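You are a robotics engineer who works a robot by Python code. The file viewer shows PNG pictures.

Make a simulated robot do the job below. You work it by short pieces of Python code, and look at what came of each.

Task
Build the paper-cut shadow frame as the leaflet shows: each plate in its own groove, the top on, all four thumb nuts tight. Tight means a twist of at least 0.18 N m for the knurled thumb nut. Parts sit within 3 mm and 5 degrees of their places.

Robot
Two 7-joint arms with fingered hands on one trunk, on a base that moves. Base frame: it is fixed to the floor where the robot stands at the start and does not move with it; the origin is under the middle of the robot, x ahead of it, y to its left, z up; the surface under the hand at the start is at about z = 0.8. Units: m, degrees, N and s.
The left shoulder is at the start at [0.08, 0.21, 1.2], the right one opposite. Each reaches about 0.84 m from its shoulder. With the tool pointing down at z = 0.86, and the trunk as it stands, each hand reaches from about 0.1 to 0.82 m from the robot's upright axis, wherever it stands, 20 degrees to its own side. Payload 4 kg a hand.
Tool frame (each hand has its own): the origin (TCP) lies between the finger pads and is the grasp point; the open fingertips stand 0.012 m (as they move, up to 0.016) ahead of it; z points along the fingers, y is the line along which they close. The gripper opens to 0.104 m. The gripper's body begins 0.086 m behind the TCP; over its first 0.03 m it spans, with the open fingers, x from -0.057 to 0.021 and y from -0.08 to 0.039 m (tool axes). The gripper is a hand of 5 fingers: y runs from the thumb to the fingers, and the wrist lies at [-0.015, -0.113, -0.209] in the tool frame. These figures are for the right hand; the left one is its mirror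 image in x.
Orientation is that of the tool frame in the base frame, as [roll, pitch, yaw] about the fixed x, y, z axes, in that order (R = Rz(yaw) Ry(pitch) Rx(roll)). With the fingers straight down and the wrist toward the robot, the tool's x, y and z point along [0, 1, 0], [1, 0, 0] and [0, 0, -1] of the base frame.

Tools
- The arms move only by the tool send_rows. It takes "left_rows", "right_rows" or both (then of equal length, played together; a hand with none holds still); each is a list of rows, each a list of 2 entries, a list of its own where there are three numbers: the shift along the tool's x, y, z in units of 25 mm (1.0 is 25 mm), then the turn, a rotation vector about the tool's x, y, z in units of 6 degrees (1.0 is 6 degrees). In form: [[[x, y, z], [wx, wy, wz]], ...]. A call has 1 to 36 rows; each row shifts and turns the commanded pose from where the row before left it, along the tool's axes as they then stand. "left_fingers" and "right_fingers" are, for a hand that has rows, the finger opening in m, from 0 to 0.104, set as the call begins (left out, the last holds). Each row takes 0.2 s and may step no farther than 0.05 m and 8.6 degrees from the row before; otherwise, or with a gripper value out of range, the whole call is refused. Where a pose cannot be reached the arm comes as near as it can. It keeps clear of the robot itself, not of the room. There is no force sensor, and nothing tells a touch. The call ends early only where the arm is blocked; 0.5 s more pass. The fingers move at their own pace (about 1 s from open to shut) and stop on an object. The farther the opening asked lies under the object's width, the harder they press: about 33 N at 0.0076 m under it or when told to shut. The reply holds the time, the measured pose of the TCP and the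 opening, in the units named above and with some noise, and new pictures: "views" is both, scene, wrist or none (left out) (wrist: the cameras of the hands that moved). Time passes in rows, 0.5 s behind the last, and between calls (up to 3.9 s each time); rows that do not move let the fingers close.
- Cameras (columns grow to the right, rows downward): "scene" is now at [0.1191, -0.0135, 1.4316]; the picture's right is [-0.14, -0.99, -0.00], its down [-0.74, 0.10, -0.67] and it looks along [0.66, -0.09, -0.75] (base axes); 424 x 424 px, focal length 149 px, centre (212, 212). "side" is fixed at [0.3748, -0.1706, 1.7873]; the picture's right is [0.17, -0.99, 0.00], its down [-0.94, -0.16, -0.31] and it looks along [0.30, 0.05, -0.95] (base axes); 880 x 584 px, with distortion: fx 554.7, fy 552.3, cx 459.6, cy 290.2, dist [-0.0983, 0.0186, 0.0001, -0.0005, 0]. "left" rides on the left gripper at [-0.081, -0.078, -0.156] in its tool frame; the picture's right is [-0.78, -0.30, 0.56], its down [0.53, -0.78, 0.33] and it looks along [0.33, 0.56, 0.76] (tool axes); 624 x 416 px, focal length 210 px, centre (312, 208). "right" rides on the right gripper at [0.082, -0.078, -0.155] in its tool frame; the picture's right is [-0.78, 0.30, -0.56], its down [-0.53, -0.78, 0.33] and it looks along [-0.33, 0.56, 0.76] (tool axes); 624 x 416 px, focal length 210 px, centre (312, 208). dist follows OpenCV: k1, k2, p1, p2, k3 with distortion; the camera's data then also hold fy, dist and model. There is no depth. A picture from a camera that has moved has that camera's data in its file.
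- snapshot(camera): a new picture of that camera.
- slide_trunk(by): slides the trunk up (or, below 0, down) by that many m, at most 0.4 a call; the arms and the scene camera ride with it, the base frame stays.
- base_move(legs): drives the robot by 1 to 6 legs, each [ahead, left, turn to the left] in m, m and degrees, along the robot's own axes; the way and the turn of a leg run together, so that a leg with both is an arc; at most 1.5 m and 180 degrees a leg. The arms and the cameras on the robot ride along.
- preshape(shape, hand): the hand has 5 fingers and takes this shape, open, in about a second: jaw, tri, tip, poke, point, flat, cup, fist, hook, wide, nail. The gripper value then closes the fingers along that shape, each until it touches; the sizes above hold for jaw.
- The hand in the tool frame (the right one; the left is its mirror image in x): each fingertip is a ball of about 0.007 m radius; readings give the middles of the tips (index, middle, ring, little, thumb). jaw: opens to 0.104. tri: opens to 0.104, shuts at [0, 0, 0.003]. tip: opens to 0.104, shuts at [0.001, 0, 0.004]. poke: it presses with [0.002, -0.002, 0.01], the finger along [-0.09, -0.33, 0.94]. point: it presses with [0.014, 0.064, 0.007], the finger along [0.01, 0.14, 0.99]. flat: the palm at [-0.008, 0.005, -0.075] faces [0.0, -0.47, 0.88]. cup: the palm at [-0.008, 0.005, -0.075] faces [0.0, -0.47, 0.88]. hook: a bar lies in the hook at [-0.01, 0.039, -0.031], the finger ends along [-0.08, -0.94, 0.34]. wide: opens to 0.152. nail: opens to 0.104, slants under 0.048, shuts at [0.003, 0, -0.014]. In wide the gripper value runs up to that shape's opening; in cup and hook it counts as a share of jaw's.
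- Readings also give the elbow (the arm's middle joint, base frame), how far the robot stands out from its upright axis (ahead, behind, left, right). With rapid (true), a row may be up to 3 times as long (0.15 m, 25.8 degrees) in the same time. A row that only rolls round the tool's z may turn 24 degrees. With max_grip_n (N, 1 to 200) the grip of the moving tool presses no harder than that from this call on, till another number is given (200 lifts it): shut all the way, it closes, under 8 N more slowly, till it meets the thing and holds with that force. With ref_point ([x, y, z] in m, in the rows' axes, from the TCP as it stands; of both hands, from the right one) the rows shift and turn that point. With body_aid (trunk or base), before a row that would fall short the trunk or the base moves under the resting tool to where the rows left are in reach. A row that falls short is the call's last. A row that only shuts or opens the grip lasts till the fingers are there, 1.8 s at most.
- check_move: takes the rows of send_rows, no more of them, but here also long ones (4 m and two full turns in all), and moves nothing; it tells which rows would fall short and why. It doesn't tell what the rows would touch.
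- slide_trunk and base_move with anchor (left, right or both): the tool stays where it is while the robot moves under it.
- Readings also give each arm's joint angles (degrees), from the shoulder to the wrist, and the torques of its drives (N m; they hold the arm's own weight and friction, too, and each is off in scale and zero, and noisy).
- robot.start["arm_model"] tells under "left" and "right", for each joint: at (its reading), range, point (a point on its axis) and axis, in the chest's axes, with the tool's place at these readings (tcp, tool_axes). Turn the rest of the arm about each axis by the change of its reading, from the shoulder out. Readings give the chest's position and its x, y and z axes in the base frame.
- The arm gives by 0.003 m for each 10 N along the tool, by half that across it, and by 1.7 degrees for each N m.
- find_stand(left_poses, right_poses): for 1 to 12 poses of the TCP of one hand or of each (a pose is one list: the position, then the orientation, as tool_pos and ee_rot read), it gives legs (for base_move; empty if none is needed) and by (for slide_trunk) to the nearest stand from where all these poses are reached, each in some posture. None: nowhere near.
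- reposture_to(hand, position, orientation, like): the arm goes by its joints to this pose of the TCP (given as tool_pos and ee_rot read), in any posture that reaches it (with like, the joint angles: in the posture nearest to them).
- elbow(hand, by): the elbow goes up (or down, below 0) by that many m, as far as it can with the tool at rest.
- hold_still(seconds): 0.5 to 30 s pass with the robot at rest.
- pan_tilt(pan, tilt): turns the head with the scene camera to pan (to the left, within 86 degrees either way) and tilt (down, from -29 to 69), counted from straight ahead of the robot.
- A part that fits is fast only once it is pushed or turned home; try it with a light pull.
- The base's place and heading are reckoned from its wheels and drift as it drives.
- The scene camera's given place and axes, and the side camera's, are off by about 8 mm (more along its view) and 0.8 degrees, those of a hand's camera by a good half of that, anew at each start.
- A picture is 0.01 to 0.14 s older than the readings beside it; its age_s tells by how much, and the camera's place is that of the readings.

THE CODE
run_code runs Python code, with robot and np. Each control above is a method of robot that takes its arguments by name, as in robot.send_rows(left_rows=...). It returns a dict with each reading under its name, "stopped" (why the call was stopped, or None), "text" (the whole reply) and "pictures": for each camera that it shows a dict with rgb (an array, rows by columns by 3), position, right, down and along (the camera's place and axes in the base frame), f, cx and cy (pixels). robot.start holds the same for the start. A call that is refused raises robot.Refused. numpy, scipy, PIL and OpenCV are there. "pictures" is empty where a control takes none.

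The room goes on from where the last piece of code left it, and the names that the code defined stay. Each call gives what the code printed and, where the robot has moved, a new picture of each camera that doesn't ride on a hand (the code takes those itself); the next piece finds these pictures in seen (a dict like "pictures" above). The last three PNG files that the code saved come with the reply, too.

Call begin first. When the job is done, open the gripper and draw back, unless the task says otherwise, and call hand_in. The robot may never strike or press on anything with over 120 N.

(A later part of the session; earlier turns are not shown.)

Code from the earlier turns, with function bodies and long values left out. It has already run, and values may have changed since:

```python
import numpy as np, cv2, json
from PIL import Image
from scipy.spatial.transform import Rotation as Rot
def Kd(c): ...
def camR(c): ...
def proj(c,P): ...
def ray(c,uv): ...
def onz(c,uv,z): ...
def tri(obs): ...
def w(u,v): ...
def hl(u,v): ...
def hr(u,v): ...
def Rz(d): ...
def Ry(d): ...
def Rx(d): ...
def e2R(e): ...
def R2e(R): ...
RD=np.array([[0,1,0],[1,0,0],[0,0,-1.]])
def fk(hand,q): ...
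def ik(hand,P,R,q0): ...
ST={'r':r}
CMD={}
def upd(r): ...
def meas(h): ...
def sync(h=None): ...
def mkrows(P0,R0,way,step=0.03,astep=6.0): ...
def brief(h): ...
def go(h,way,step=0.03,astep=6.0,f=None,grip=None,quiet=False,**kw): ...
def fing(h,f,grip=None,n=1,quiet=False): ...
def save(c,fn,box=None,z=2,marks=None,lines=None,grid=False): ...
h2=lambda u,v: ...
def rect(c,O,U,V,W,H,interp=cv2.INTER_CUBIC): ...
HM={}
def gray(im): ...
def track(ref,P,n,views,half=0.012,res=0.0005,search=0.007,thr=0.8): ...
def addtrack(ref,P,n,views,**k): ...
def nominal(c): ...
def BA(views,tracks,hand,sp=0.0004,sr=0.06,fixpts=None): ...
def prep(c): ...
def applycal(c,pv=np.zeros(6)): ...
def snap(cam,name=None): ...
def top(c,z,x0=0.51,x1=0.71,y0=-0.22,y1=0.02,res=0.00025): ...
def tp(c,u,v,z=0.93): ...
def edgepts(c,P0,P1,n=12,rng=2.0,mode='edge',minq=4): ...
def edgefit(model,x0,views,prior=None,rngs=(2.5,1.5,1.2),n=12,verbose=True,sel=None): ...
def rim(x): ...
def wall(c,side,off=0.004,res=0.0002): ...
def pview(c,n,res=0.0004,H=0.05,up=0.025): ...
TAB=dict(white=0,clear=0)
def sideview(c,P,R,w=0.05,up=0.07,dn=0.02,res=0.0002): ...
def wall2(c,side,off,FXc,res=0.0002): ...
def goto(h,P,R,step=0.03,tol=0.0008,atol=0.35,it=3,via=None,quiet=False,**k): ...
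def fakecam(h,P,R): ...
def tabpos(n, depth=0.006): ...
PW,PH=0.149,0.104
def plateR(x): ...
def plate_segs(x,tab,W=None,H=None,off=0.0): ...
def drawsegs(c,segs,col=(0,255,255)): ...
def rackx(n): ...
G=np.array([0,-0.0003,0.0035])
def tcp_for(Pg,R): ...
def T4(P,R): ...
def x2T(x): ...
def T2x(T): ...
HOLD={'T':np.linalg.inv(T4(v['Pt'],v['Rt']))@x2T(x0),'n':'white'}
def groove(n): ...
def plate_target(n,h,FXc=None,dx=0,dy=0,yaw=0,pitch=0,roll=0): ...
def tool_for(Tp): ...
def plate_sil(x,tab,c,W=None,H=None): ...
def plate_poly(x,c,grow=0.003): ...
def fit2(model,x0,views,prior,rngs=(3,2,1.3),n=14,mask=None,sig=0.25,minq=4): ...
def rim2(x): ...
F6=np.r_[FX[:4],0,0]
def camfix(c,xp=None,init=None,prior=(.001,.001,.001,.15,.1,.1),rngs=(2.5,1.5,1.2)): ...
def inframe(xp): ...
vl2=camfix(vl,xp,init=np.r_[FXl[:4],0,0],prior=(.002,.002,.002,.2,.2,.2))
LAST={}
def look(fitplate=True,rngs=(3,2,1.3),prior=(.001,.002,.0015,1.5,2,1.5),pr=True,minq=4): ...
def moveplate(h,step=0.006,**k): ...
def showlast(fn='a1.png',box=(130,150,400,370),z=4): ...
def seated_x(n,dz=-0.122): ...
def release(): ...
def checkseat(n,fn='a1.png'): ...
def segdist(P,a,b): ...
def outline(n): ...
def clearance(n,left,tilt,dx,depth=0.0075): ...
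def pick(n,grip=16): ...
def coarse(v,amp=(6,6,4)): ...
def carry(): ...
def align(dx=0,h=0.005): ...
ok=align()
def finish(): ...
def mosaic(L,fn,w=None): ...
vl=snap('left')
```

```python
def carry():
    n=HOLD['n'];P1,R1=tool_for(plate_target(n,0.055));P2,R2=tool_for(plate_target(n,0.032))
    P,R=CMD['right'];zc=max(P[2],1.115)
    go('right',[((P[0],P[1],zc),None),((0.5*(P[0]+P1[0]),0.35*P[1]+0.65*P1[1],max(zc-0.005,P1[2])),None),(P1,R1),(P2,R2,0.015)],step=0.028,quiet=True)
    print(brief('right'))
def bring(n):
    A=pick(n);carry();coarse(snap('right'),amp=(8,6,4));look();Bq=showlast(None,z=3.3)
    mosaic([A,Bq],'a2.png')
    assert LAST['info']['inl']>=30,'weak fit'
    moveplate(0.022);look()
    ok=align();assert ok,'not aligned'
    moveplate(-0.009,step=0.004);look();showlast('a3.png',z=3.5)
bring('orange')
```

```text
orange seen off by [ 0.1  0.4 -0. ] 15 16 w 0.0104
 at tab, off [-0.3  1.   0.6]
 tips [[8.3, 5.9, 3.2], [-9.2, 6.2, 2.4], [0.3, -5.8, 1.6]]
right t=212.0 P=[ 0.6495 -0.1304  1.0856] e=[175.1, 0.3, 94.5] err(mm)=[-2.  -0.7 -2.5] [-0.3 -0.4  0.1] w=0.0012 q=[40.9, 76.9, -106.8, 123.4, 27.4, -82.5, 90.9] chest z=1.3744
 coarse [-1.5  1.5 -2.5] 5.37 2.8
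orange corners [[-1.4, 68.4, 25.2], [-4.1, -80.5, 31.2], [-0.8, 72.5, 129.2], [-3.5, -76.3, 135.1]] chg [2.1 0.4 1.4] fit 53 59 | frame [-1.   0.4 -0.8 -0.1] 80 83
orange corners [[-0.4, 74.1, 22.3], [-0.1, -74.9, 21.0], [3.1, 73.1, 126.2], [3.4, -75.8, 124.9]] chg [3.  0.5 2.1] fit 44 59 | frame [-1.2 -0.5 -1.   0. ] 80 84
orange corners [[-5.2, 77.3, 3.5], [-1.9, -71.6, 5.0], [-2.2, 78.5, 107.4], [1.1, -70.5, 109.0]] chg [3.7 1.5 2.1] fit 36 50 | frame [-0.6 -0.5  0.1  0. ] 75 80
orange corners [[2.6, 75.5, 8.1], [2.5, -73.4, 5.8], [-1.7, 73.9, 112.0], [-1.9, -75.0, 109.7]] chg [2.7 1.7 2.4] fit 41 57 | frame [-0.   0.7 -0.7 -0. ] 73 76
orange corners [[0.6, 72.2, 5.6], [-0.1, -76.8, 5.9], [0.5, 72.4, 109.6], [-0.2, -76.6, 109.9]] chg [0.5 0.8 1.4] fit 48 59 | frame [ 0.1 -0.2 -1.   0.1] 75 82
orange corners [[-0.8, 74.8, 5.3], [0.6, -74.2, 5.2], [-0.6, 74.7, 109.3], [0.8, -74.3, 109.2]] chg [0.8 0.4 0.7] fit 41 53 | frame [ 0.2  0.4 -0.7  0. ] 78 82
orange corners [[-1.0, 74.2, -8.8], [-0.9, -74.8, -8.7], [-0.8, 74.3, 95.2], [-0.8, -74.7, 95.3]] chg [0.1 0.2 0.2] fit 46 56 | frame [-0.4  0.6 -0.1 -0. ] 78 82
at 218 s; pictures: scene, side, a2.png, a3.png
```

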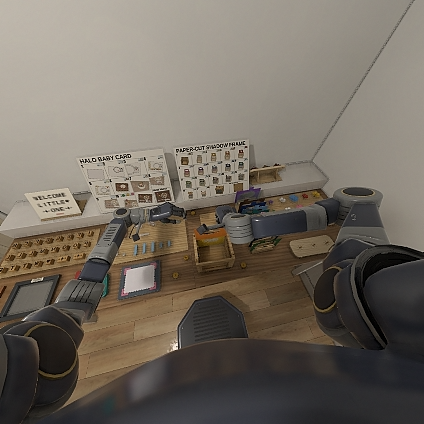

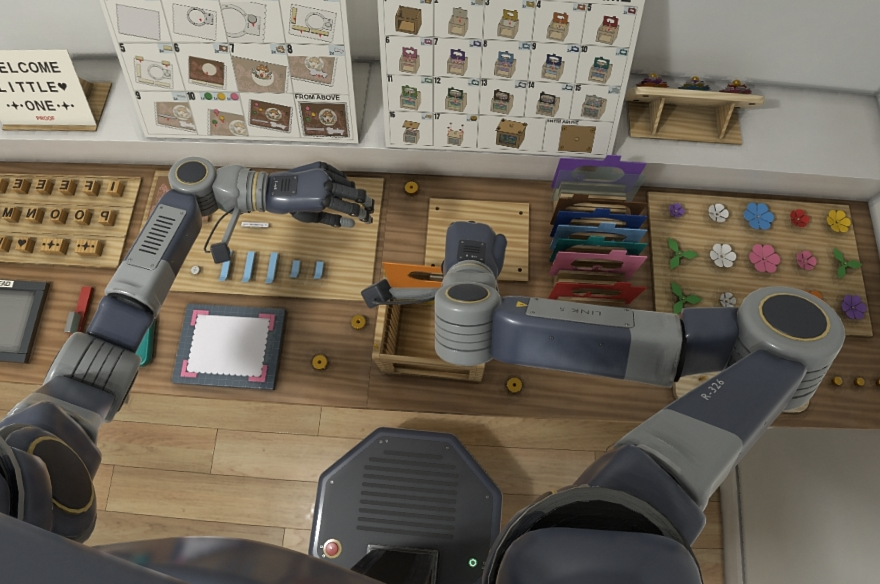

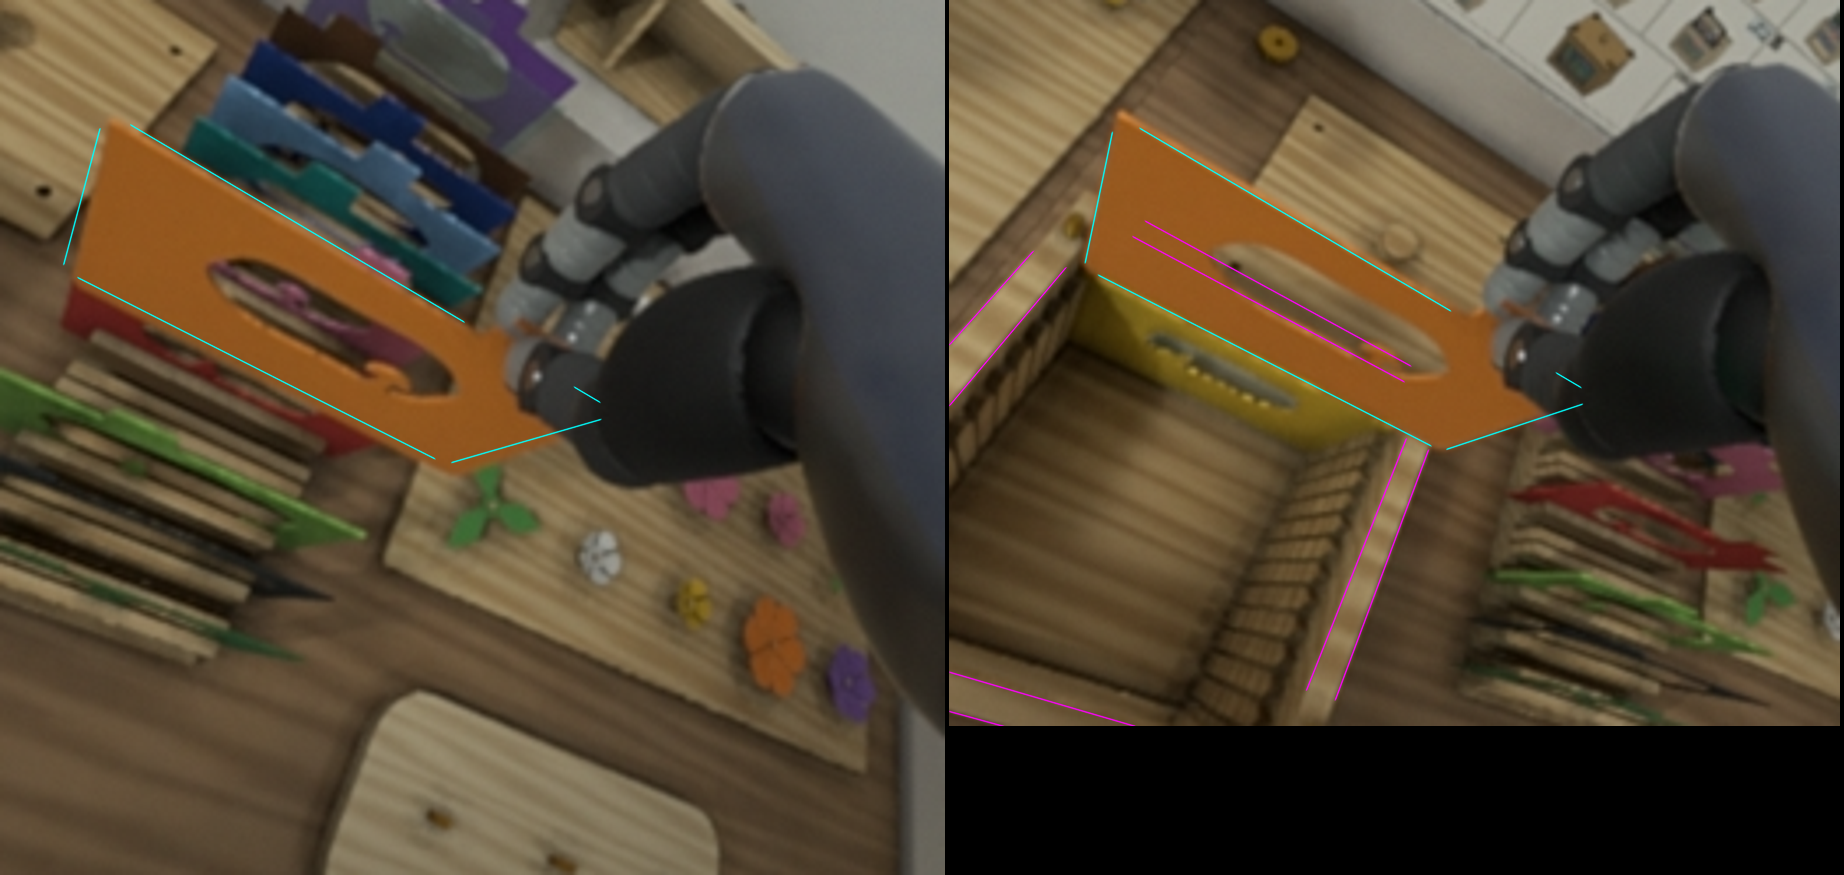

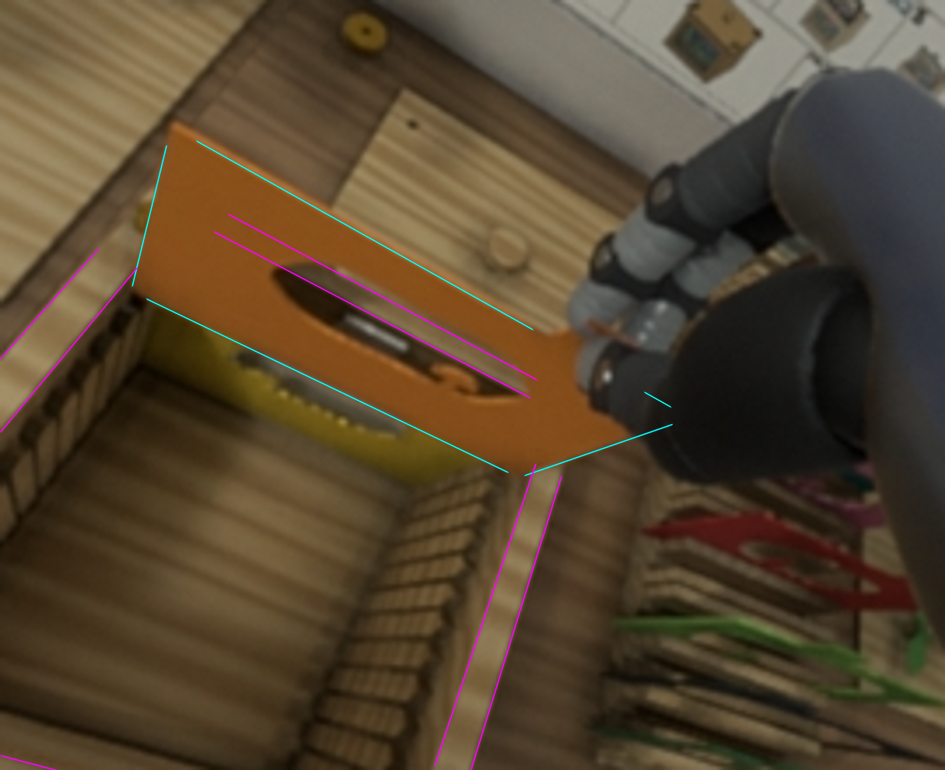

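```python
FL6=np.array(vl2['Fseen'])
def look(fitplate=True,rngs=(3,2,1.3),prior=(.0007,.002,.001,1.5,2,1.5),pr=True,minq=4,left=True):
    v=snap('right');n=HOLD['n']
    xp=T2x(T4(v['Pt'],v['Rt'])@HOLD['T'])
    v2=camfix(v,xp);xp0=T2x(T4(v2['Pt'],v2['Rt'])@HOLD['T']);views=[v2];w2=None
    if left:
        w2=camfix(snap('left'),xp,init=FL6,prior=(.001,.0005,.001,.1,.1,.1));views.append(w2)
    h=inframe(xp0)[:2,2].mean()/1000
    def mask(c,si,uv):
        if c is w2 and si<2: return False
        if h>-0.012 and c is v2: return True
        if si>3: return h>0.003
        if si<2: return True
        Ps=np.array(plate_sil(xp0,TAB[n],c)[si]);u=proj(c,Ps);s=(uv-u[0])@(u[1]-u[0])/((u[1]-u[0])@(u[1]-u[0]))
        return (Ps[0]+(Ps[1]-Ps[0])*s)[2]>F6[2]+(0.012 if c is w2 else 0.004)
    xa,ia=fit2(lambda x,c:plate_sil(x,TAB[n],c),xp0,views,prior,rngs=rngs,mask=mask,minq=minq)
    dch=inframe(xa)-inframe(xp0)
    if fitplate: HOLD['T']=np.linalg.inv(T4(v2['Pt'],v2['Rt']))@x2T(xa)
    LAST.update(v=v2,w=w2,xp=xa,info=ia,Q=inframe(xa),dch=dch,Qpred=inframe(xp0))
    if pr: print(n,'corners',inframe(xa).tolist(),'chg',np.abs(dch).max(0).round(1),'fit',ia['inl'],ia['n'],'| frame',np.round((v2['Fseen']-F6)[:4]*[1000,1000,1000,1],1),v2['info']['inl'])
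    return v2
def showleft(fn=None,z=5):
    w2=LAST['w'];S=plate_sil(LAST['xp'],TAB[HOLD['n']],w2);uv=proj(w2,np.array(S).reshape(-1,3));lo=uv.min(0)-25;hi=uv.max(0)+25
    return save(w2,fn,(*lo,*hi),z=z,lines=drawsegs(w2,S[2:])+drawsegs(w2,rim2(F6),(255,0,255)))
look();print((LAST['w']['Fseen']-FL6)*[1000,1000,1000,1,1,1]);mosaic([showlast(None,z=3.5),showleft(z=6)],'a1.png')
```

```text
orange corners [[-0.2, 74.4, -9.4], [-1.1, -74.6, -9.1], [0.0, 74.7, 94.6], [-0.9, -74.3, 94.9]] chg [0.8 0.4 0.7] fit 51 83 | frame [-0.4  0.6 -0.1 -0. ] 76
[ 0.6876  0.3759 -0.2907 -0.0303 -0.0198  0.0079]
at 218 s; pictures: a1.png
```

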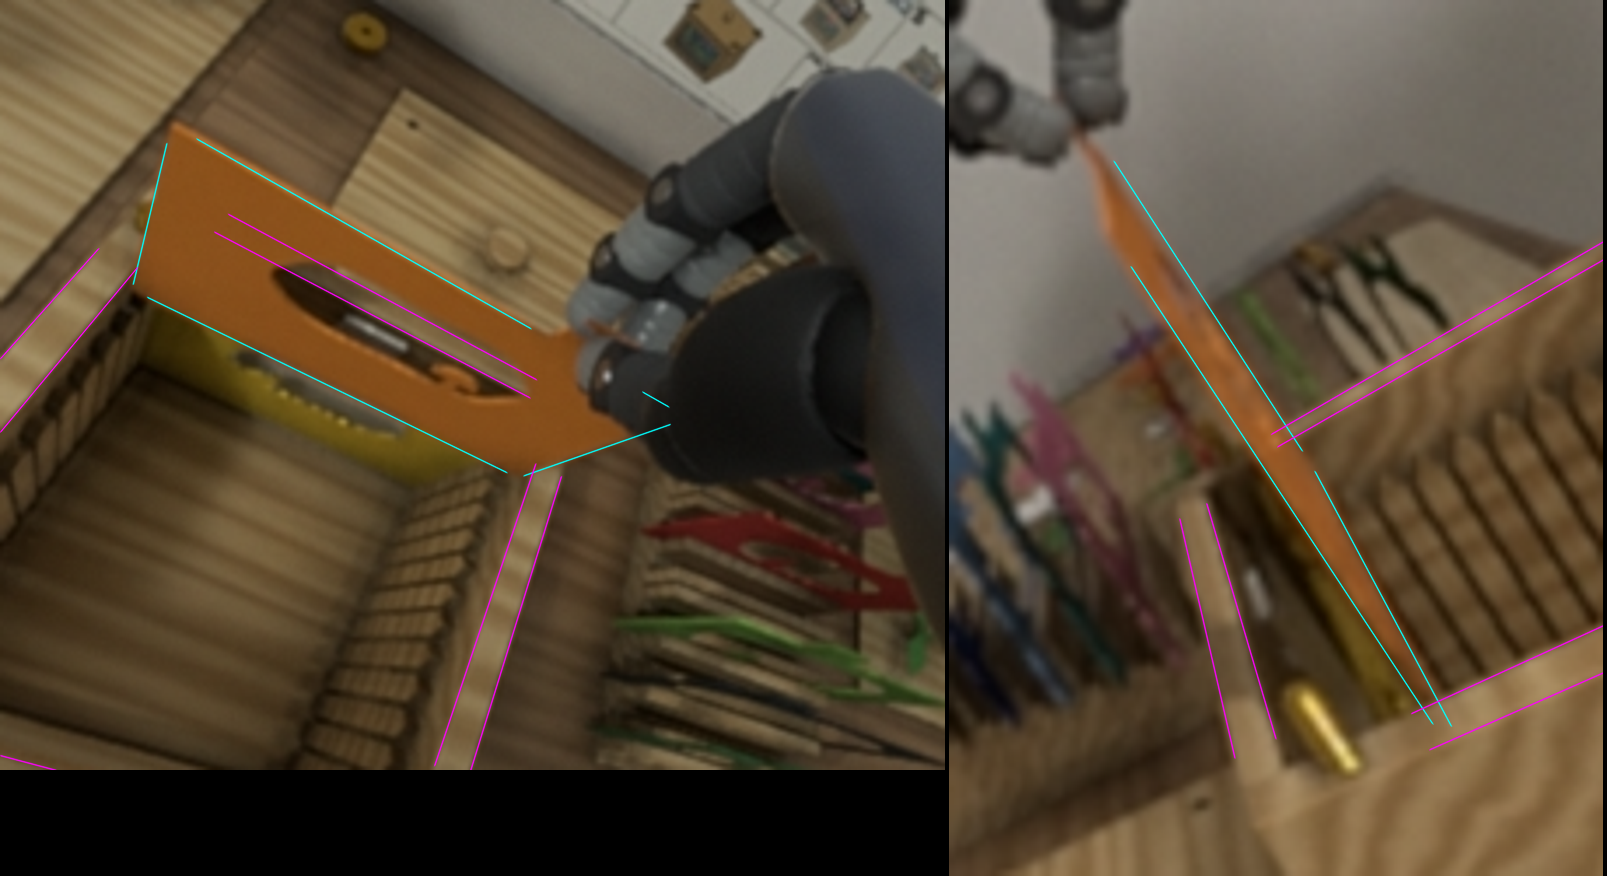

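```python
mosaic(finish(),'a1.png')
def tidy():
    P,R=CMD['right'];go('right',[((P[0],P[1],1.04),None)],quiet=True)
    q=ST['r']['right_joint angles']
    r=upd(robot.reposture_to(hand='right',position=[0.70,-0.27,1.06],orientation=list(R2e(Rz(5)@Ry(-4.5)@RD)),like=[65,30,-65,110,25,-80,10]));sync('right');print('q was',q,'now',r['right_joint angles'],r['right_elbow'])
tidy()
bring('red')
```

```text
orange corners [[1.1, 72.9, -39.7], [-0.4, -76.1, -37.0], [1.8, 74.8, 64.3], [0.3, -74.2, 67.0]] chg [1.  1.1 1.9] fit 32 40 | frame [ 0.4  0.3 -1.1 -0. ] 73
orange corners [[3.5, 74.5, -74.5], [3.1, -74.5, -74.0], [2.3, 74.8, 29.5], [1.9, -74.1, 30.0]] chg [2.5 0.9 1.2] fit 13 20 | frame [-0.1  0.3 -1.1 -0.1] 80
orange corners [[1.2, 77.2, -102.5], [0.5, -71.8, -103.6], [1.0, 76.5, 1.5], [0.3, -72.5, 0.4]] chg [1.7 0.8 1.5] fit 14 14 | frame [-0.4  0.2 -1.1 -0. ] 56
 tips over rim [13.2 13.  13. ] hend -0.1053
frame [ 0.4  0.4 -1.3 -0. ] 90 96
q was [43.7, 70.4, -115.5, 121.8, 15.4, -78.7, 94.5] now [73.9, 23.9, -74.3, 116.7, 17.9, -79.9, 11.5] [0.3311, -0.3809, 1.0942]
red seen off by [ 0.7  0.8 -0.1] 6 8 w 0.0078
 at tab, off [-0.9  0.5 -0.3]
 tips [[8.9, 5.9, 4.4], [-9.3, 5.5, 3.5], [-0.5, -5.2, 2.9]]
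right t=242.1 P=[ 0.6441 -0.1237  1.088 ] e=[175.6, -0.2, 94.5] err(mm)=[ 3.2 -1.5  0.6] [0.2 0.1 0.1] w=0.0 q=[41.9, 30.1, -80.4, 124.0, 1.4, -97.6, 46.4] chest z=1.3698
 coarse [ 1.  0. -1.] 6.22 3.13
red corners [[-1.1, 71.0, 30.7], [2.6, -77.9, 34.7], [0.1, 73.8, 134.7], [3.8, -75.1, 138.7]] chg [1.2 1.1 1.2] fit 48 96 | frame [ 0.5 -1.  -0.9 -0. ] 76
red corners [[2.5, 74.6, 22.1], [-0.5, -74.3, 22.4], [2.7, 74.8, 126.1], [-0.4, -74.1, 126.4]] chg [1.9 0.8 2.2] fit 88 113 | frame [-0.9  0.2 -0.9 -0. ] 74
red corners [[0.2, 74.0, 4.0], [0.1, -75.0, 5.0], [0.2, 74.7, 108.0], [0.1, -74.3, 109.0]] chg [0.4 0.2 0.2] fit 94 109 | frame [ 0.5 -0.6 -0.4 -0. ] 73
red corners [[0.1, 75.1, -8.5], [-0.6, -73.9, -9.1], [-0.4, 74.7, 95.5], [-1.1, -74.3, 94.9]] chg [0.7 0.1 0.5] fit 62 83 | frame [-0.2  0.5 -1.  -0. ] 69
at 246 s; pictures: scene, side, a1.png, a2.png, a3.png
```

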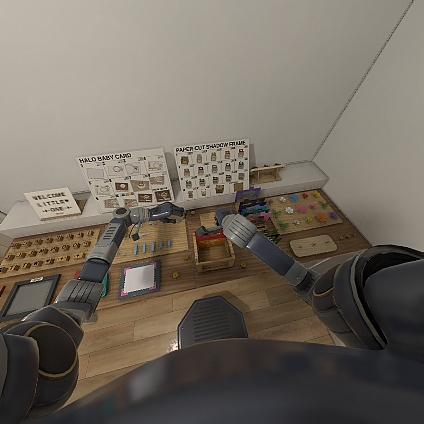

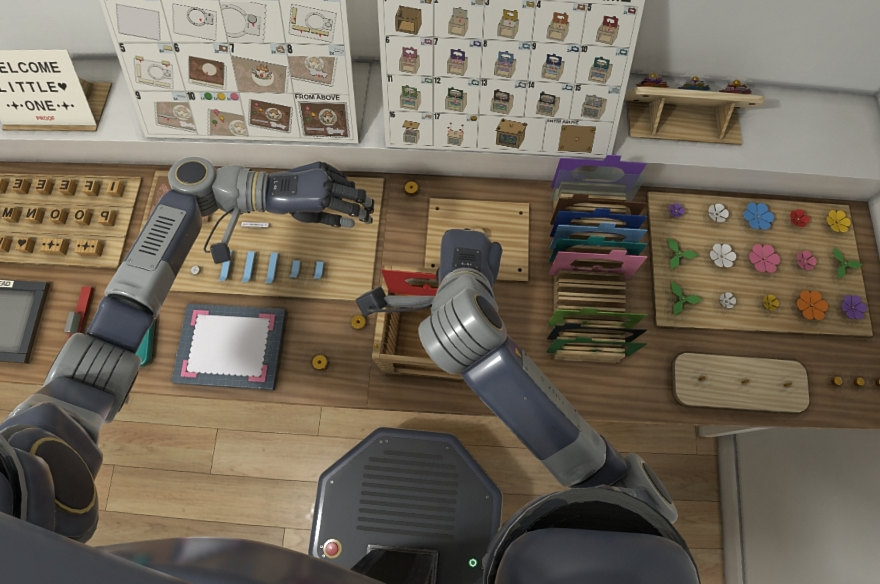

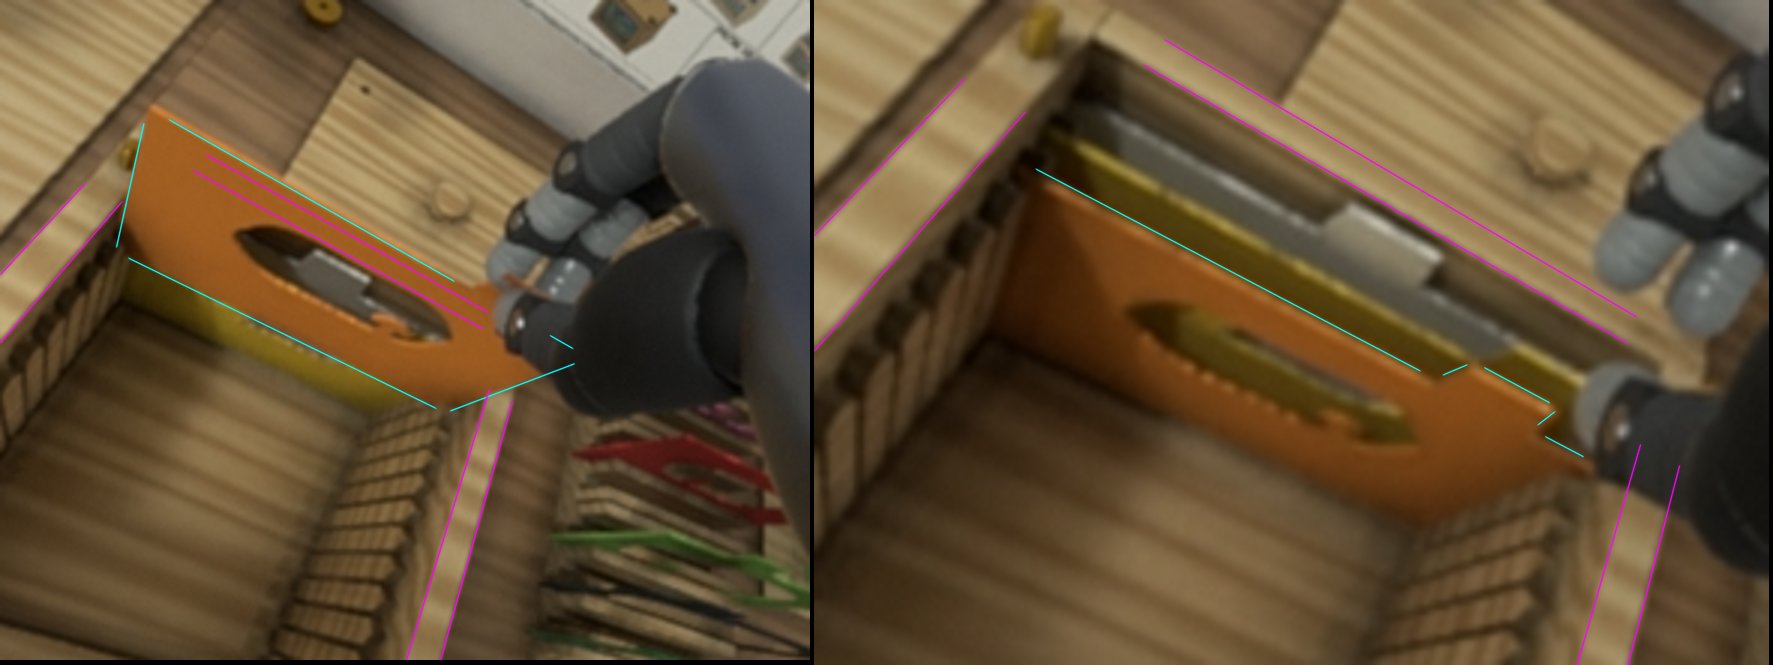

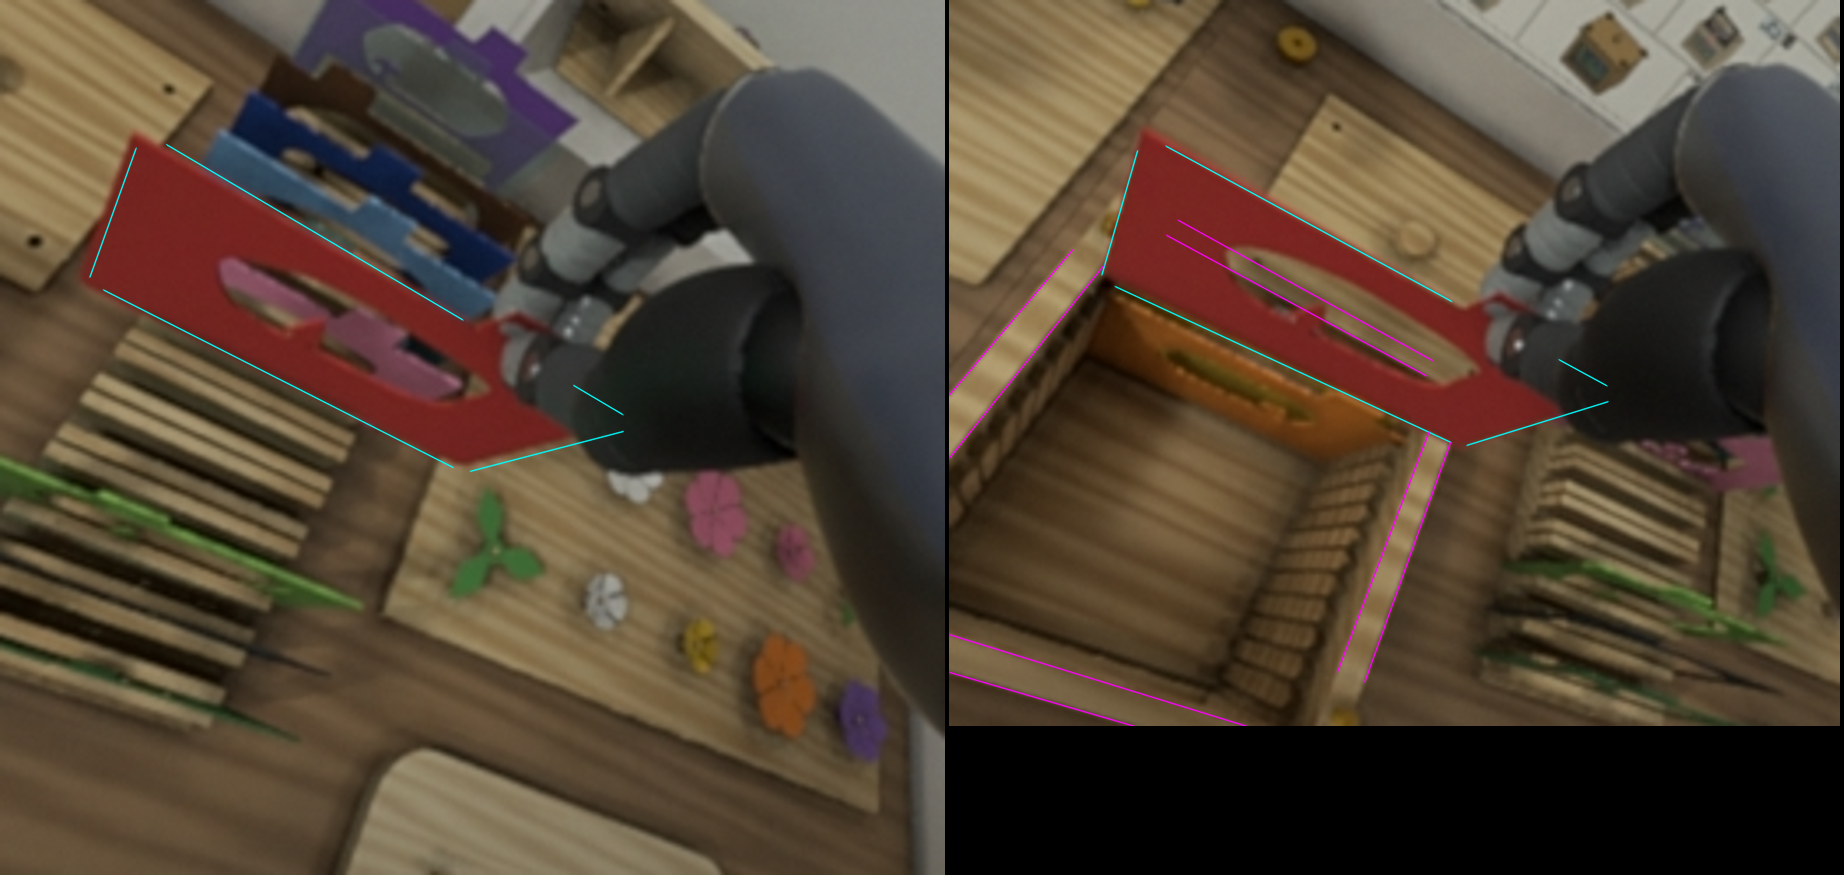

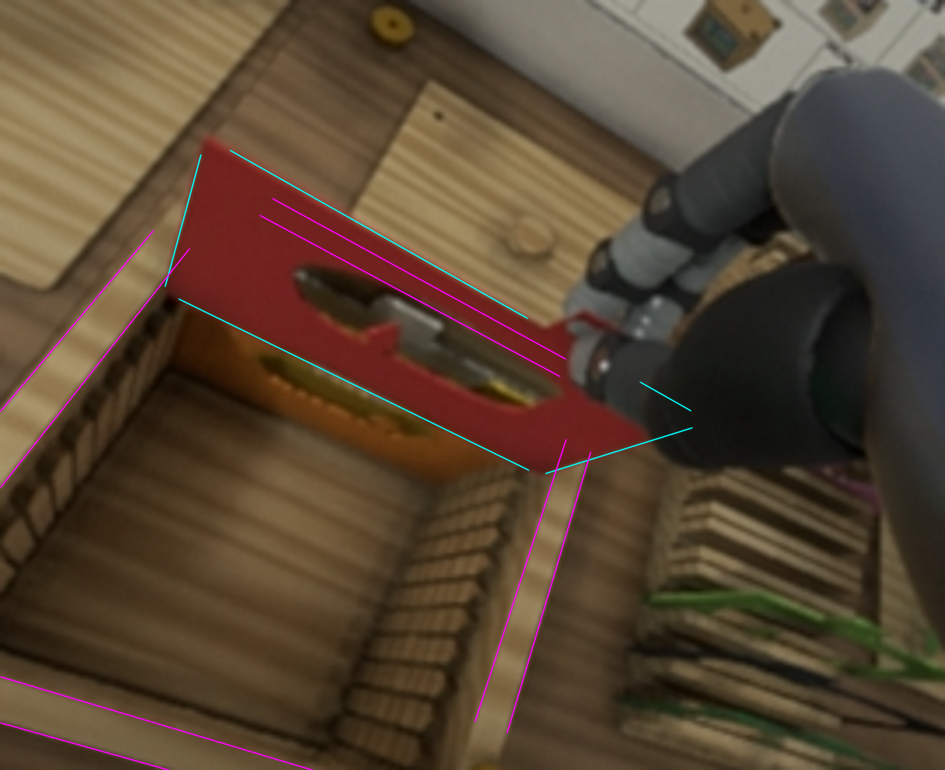

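```python
mosaic(finish(),'a1.png');tidy();bring('pink')
```

```text
red corners [[0.4, 74.3, -37.2], [1.0, -74.7, -36.8], [0.8, 74.6, 66.8], [1.4, -74.4, 67.2]] chg [0.5 0.2 0.6] fit 31 35 | frame [-1.   0.6  0.5  0. ] 78
red corners [[0.7, 74.1, -76.6], [1.0, -74.9, -75.3], [-0.5, 75.0, 27.4], [-0.2, -74.0, 28.7]] chg [2.1 1.6 1.3] fit 13 16 | frame [ 0.8 -0.  -1.2 -0. ] 80
red corners [[2.5, 74.7, -102.0], [0.2, -74.3, -102.9], [2.3, 74.0, 2.0], [-0.0, -74.9, 1.1]] chg [1.8 0.9 1.4] fit 13 14 | frame [-0.2 -0.6 -1.2 -0. ] 76
 tips over rim [11.9 12.1 12.5] hend -0.1044
frame [-0.3 -0.4 -0.8 -0.1] 81 91
q was [65.4, 23.8, -104.8, 122.9, -5.9, -85.0, 47.7] now [74.8, 24.1, -75.0, 116.6, 18.5, -79.4, 11.2] [0.3348, -0.3809, 1.0909]
pink seen off by [ 1.8 -0.2  0.2] 13 16 w 0.0099
 at tab, off [-1.7  0.7  0.8]
 tips [[7.7, 6.0, 3.7], [-8.2, 5.9, 3.7], [0.4, -6.1, 3.2]]
right t=270.8 P=[ 0.6303 -0.1115  1.0875] e=[175.6, 0.1, 94.4] err(mm)=[ 0.   2.5 -1. ] [-0.1  0.1 -0. ] w=0.0 q=[39.5, 30.7, -82.3, 124.9, -0.1, -100.0, 50.0] chest z=1.3702
 coarse [-5.   1.  -2.5] 6.07 2.87
pink corners [[6.5, 72.2, 29.0], [-6.4, -76.2, 32.1], [8.8, 74.2, 133.0], [-4.1, -74.2, 136.1]] chg [0.2 1.6 2.1] fit 77 108 | frame [-0.3  0.2 -0.6 -0. ] 64
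pink corners [[2.4, 73.0, 25.3], [-2.0, -75.9, 24.1], [3.5, 72.1, 129.3], [-0.9, -76.8, 128.1]] chg [3.6 0.2 2.1] fit 91 108 | frame [-0.2  0.7 -1.1  0. ] 75
pink corners [[-1.8, 71.9, 3.1], [3.5, -77.0, 5.9], [-4.4, 73.7, 107.0], [0.9, -75.1, 109.8]] chg [4.4 2.5 2.5] fit 81 95 | frame [-0.8 -0.6 -0.2  0. ] 71
pink corners [[0.6, 73.9, 4.6], [-0.1, -75.1, 4.8], [0.2, 74.1, 108.6], [-0.4, -74.9, 108.8]] chg [0.1 0.1 0.3] fit 73 103 | frame [ 1.1 -0.3 -1.1 -0. ] 73
pink corners [[0.2, 74.7, -9.0], [0.7, -74.3, -8.5], [0.2, 75.1, 95.0], [0.7, -73.9, 95.5]] chg [0.2 0.1 0.6] fit 69 75 | frame [-0.1  0.1 -0.9  0. ] 68
at 275 s; pictures: scene, side, a1.png, a2.png, a3.png
```

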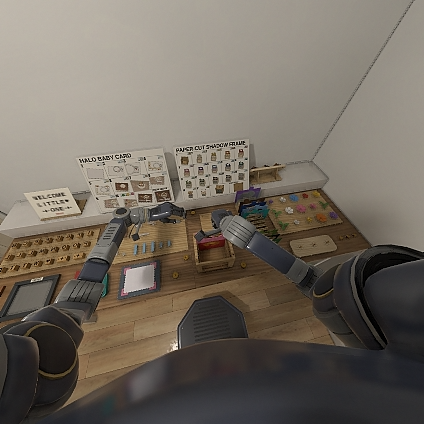

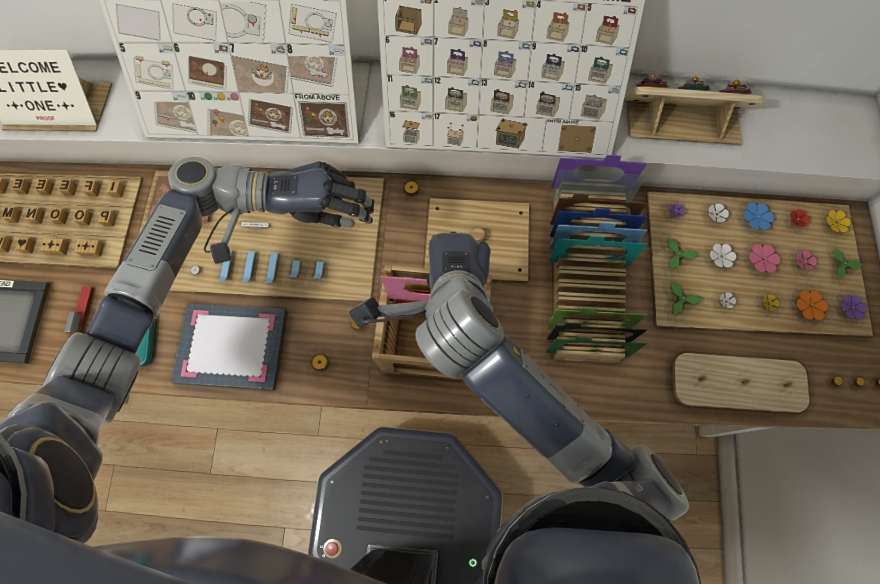

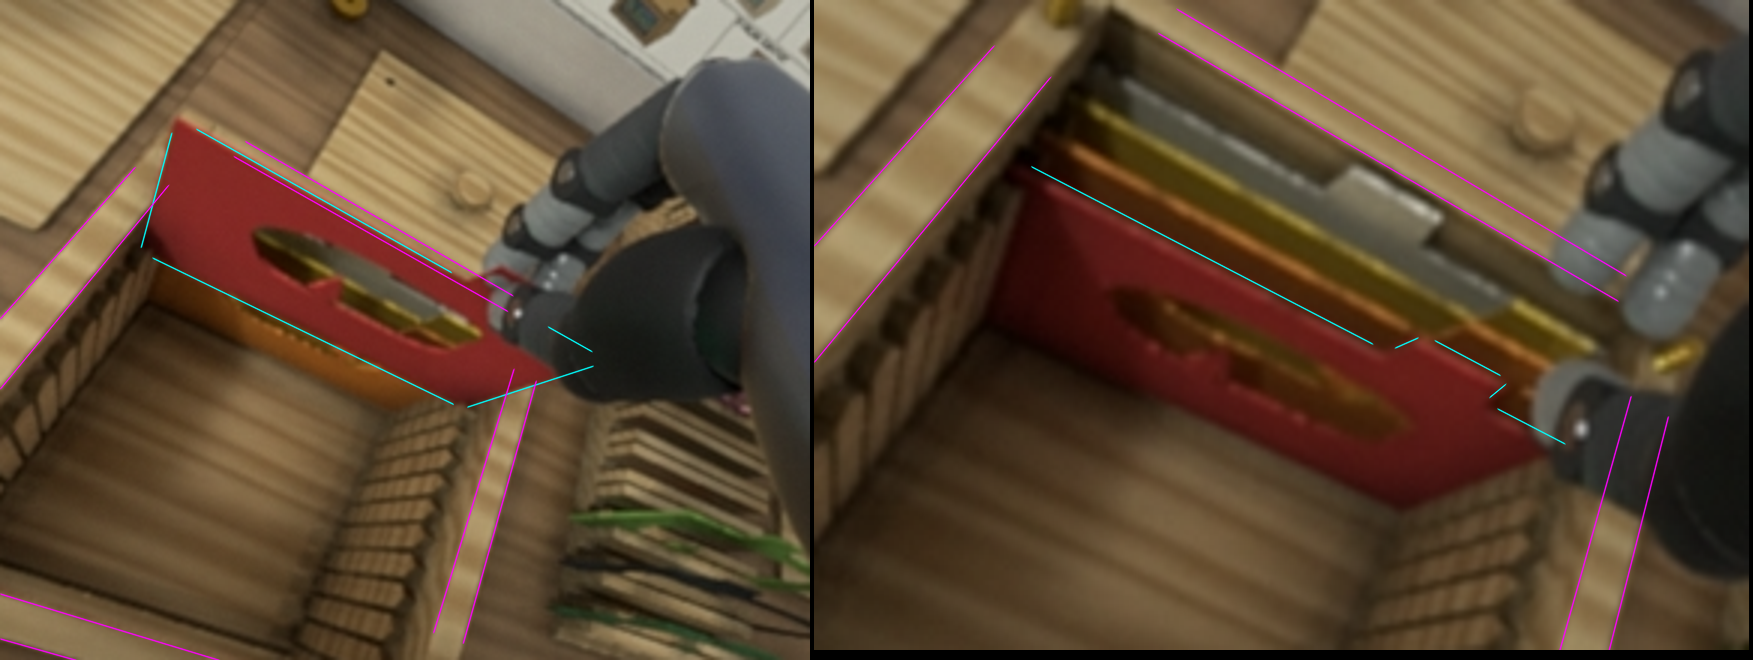

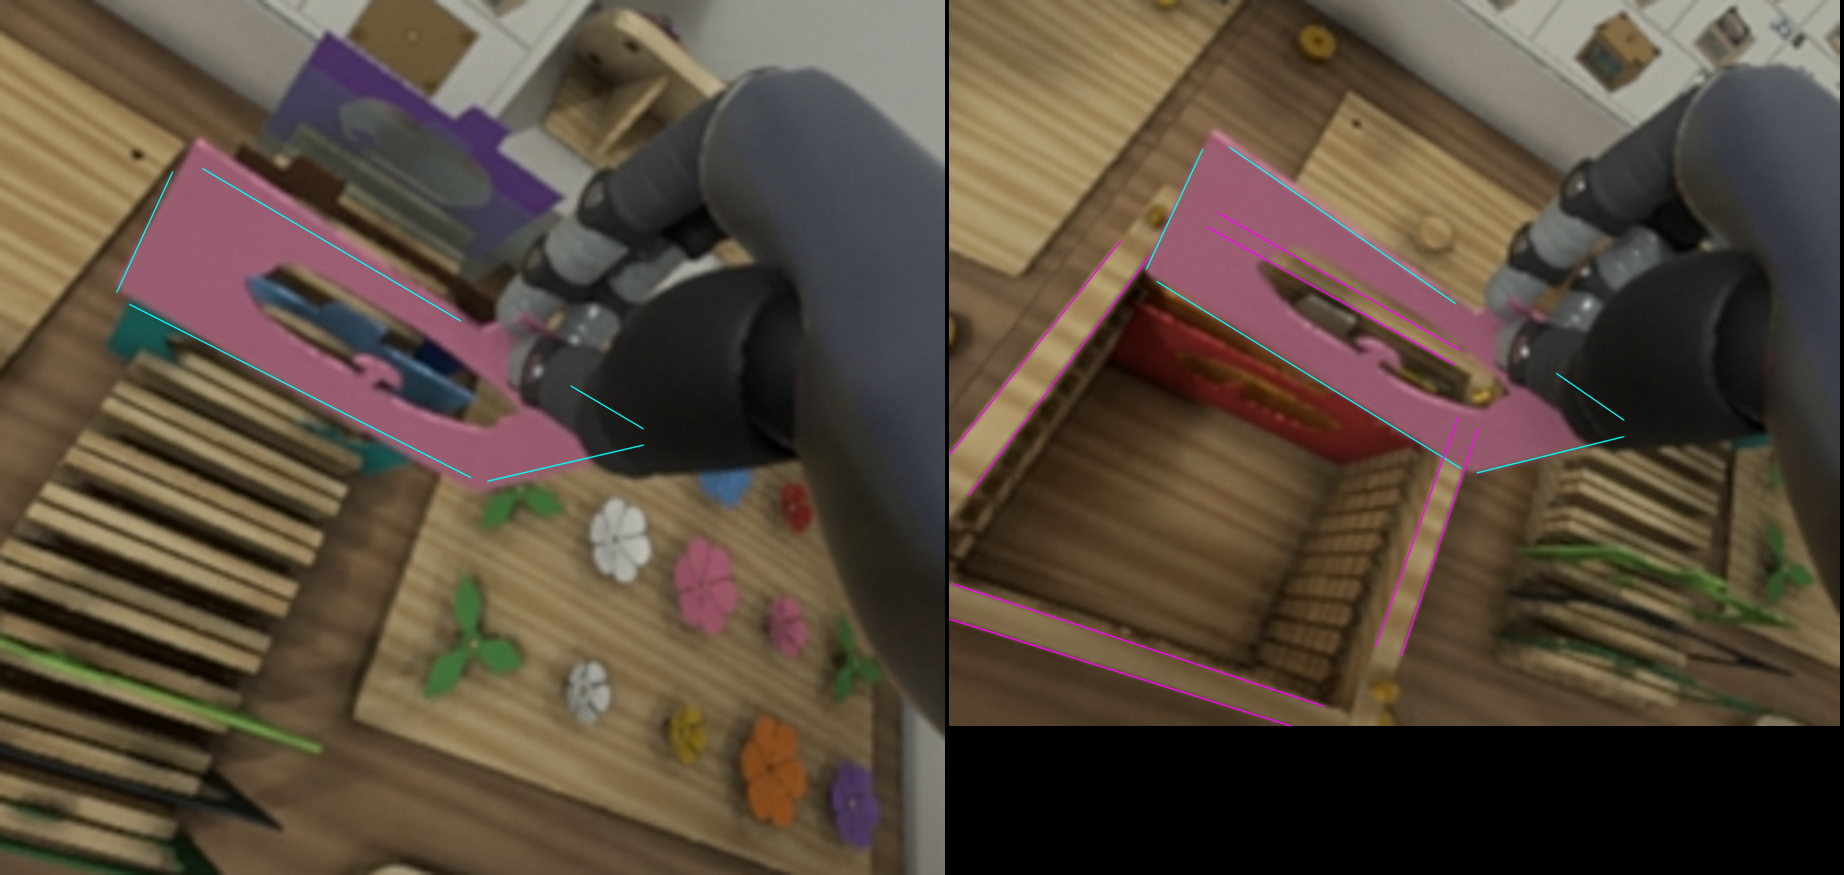

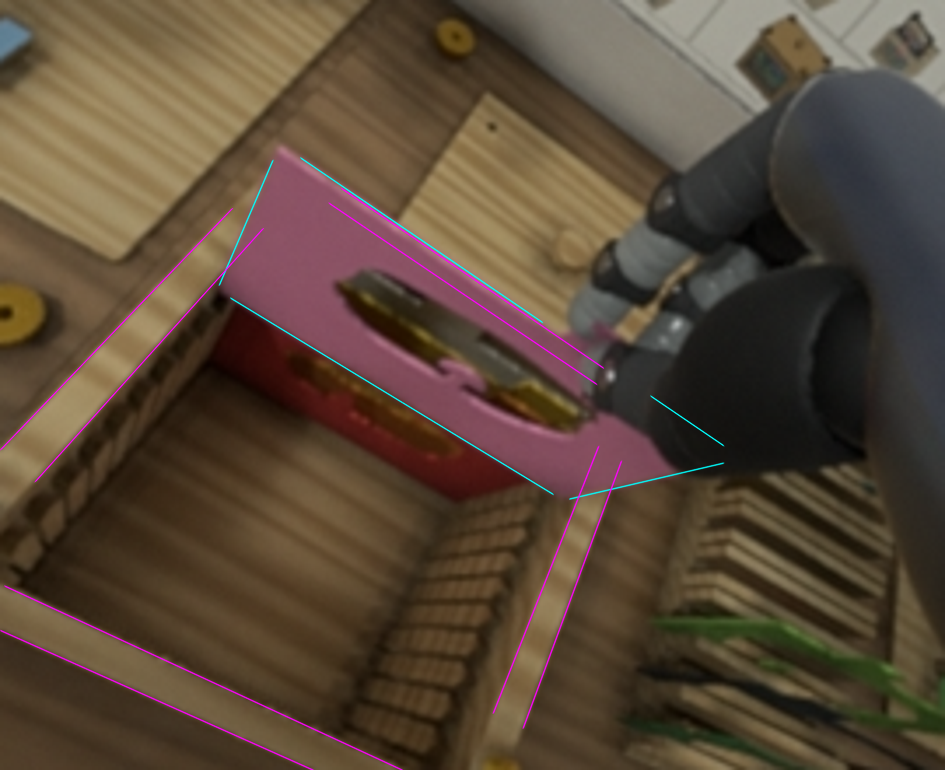

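```python
def finish():
    n=HOLD['n']
    moveplate(-0.034,step=0.005);look(fitplate=False)
    A=showlast(None,z=3);Al=showleft(z=4);mosaic([A,Al],'a1.png')
    assert abs(LAST['dch'][2:,2]).max()<3.5 and LAST['info']['inl']>=8 and abs(LAST['Q'][:,0]).max()<3.5,'check'
    moveplate(-0.075,step=0.008);look(fitplate=False)
    assert abs(LAST['dch'][2:,2]).max()<3.5,'check'
    v2=LAST['v'];Gh=(np.linalg.inv(HOLD['T'])@np.r_[G,1])[2]
    hend=0.0108-Gh-PH
    moveplate(hend,step=0.006);look(fitplate=False)
    v2=LAST['v'];print(' tips over rim',(((v2['Pt']+v2['tips']@v2['Rt'].T)[[0,1,4],2]-F6[2])*1000).round(1),'hend',round(hend,4))
    assert abs(LAST['dch'][2:,2]).max()<4,'check'
    CMD['right']=(v2['Pt'],v2['Rt']);release();Bq=checkseat(n,None)
    return Al,Bq
def bring(n,grip=11):
    A=pick(n,grip);carry();coarse(snap('right'),amp=(8,6,4));look();Bq=showlast(None,z=2.5);mosaic([Bq],'a2.png')
    assert LAST['info']['inl']>=30,'weak fit'
    moveplate(0.022);look()
    ok=align();assert ok,'not aligned'
    moveplate(-0.010,step=0.004);look();mosaic([Bq,showlast(None,z=3),showleft(z=4)],'a2.png')
mosaic(finish(),'a1.png');tidy();bring('purple')
```

```text
pink corners [[-0.5, 75.5, -34.4], [0.4, -73.5, -36.3], [-1.0, 74.2, 69.6], [-0.1, -74.8, 67.7]] chg [0.5 0.6 0.8] fit 31 37 | frame [-0.3 -0.3 -0.9  0. ] 84
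pink corners [[-1.8, 75.2, -73.0], [-0.8, -73.8, -73.8], [0.5, 74.7, 31.0], [1.5, -74.3, 30.2]] chg [3.7 0.6 0.5] fit 13 19 | frame [-0.4  0.8 -0.7  0. ] 73
pink corners [[0.2, 73.5, -103.2], [-0.8, -75.5, -103.0], [0.3, 73.6, 0.8], [-0.6, -75.4, 1.0]] chg [1.2 0.7 0.9] fit 14 14 | frame [-0.1  0.6 -1.  -0.1] 75
 tips over rim [11.8 10.  10.3] hend -0.1035
frame [ 0.5 -0.5 -1.   0. ] 71 86
q was [62.2, 25.8, -104.2, 123.5, -2.6, -84.8, 46.1] now [74.9, 24.4, -75.3, 116.5, 18.6, -79.3, 11.6] [0.3351, -0.3847, 1.095]
purple seen off by [0.6 0.3 0. ] 10 15 w 0.0095
 at tab, off [-1.1 -1.2  0.3]
 tips [[9.2, 5.3, 4.4], [-8.8, 4.7, 3.1], [0.1, -7.8, 2.5]]
right t=300.0 P=[ 0.6174 -0.1065  1.086 ] e=[175.3, -0.1, 94.5] err(mm)=[-2.4  0.7 -2.1] [ 0.1 -0.2  0.1] w=0.0002 q=[39.7, 34.6, -87.9, 126.5, 0.9, -101.4, 56.8] chest z=1.369
 coarse [ 1.5  0.5 -2. ] 6.46 3.72
purple corners [[-4.9, 72.3, 28.7], [-1.6, -76.6, 32.8], [-4.5, 75.2, 132.7], [-1.3, -73.7, 136.8]] chg [1.2 0.4 0.9] fit 73 108 | frame [-0.2 -0.1 -1.1  0. ] 64
purple corners [[0.2, 73.6, 22.7], [-0.7, -75.4, 23.8], [0.6, 74.4, 126.7], [-0.3, -74.6, 127.8]] chg [0.2 0.3 0.4] fit 65 101 | frame [ 0.3  0.  -0.5 -0. ] 67
purple corners [[-0.4, 75.2, 4.0], [1.1, -73.7, 3.7], [-0.9, 75.0, 108.0], [0.6, -74.0, 107.7]] chg [1.3 0.3 0.4] fit 71 99 | frame [ 0.2  0.3 -0.2 -0. ] 70
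purple corners [[1.5, 74.7, 5.0], [1.7, -74.3, 4.4], [0.8, 74.3, 109.0], [1.0, -74.7, 108.4]] chg [0.2 0.1 0.1] fit 84 107 | frame [-0.6 -0.3 -0.6 -0. ] 70
purple corners [[-0.4, 75.0, 5.8], [-2.9, -74.0, 6.1], [1.4, 75.1, 109.8], [-1.0, -73.9, 110.1]] chg [2.3 0.6 0.3] fit 72 101 | frame [-0.5 -0.4 -0.  -0. ] 64
purple corners [[0.4, 74.1, 4.8], [0.2, -74.9, 4.8], [-0.4, 74.1, 108.8], [-0.6, -74.9, 108.8]] chg [0.2 0.2 0.1] fit 73 98 | frame [ 0.2  0.1 -0.2  0. ] 70
purple corners [[-2.1, 74.1, -9.7], [-0.5, -74.9, -10.6], [-1.4, 73.4, 94.3], [0.2, -75.6, 93.4]] chg [1.8 0.4 1. ] fit 42 67 | frame [ 0.   0.4 -0.3 -0. ] 88
at 305 s; pictures: scene, side, a1.png, a2.png
```

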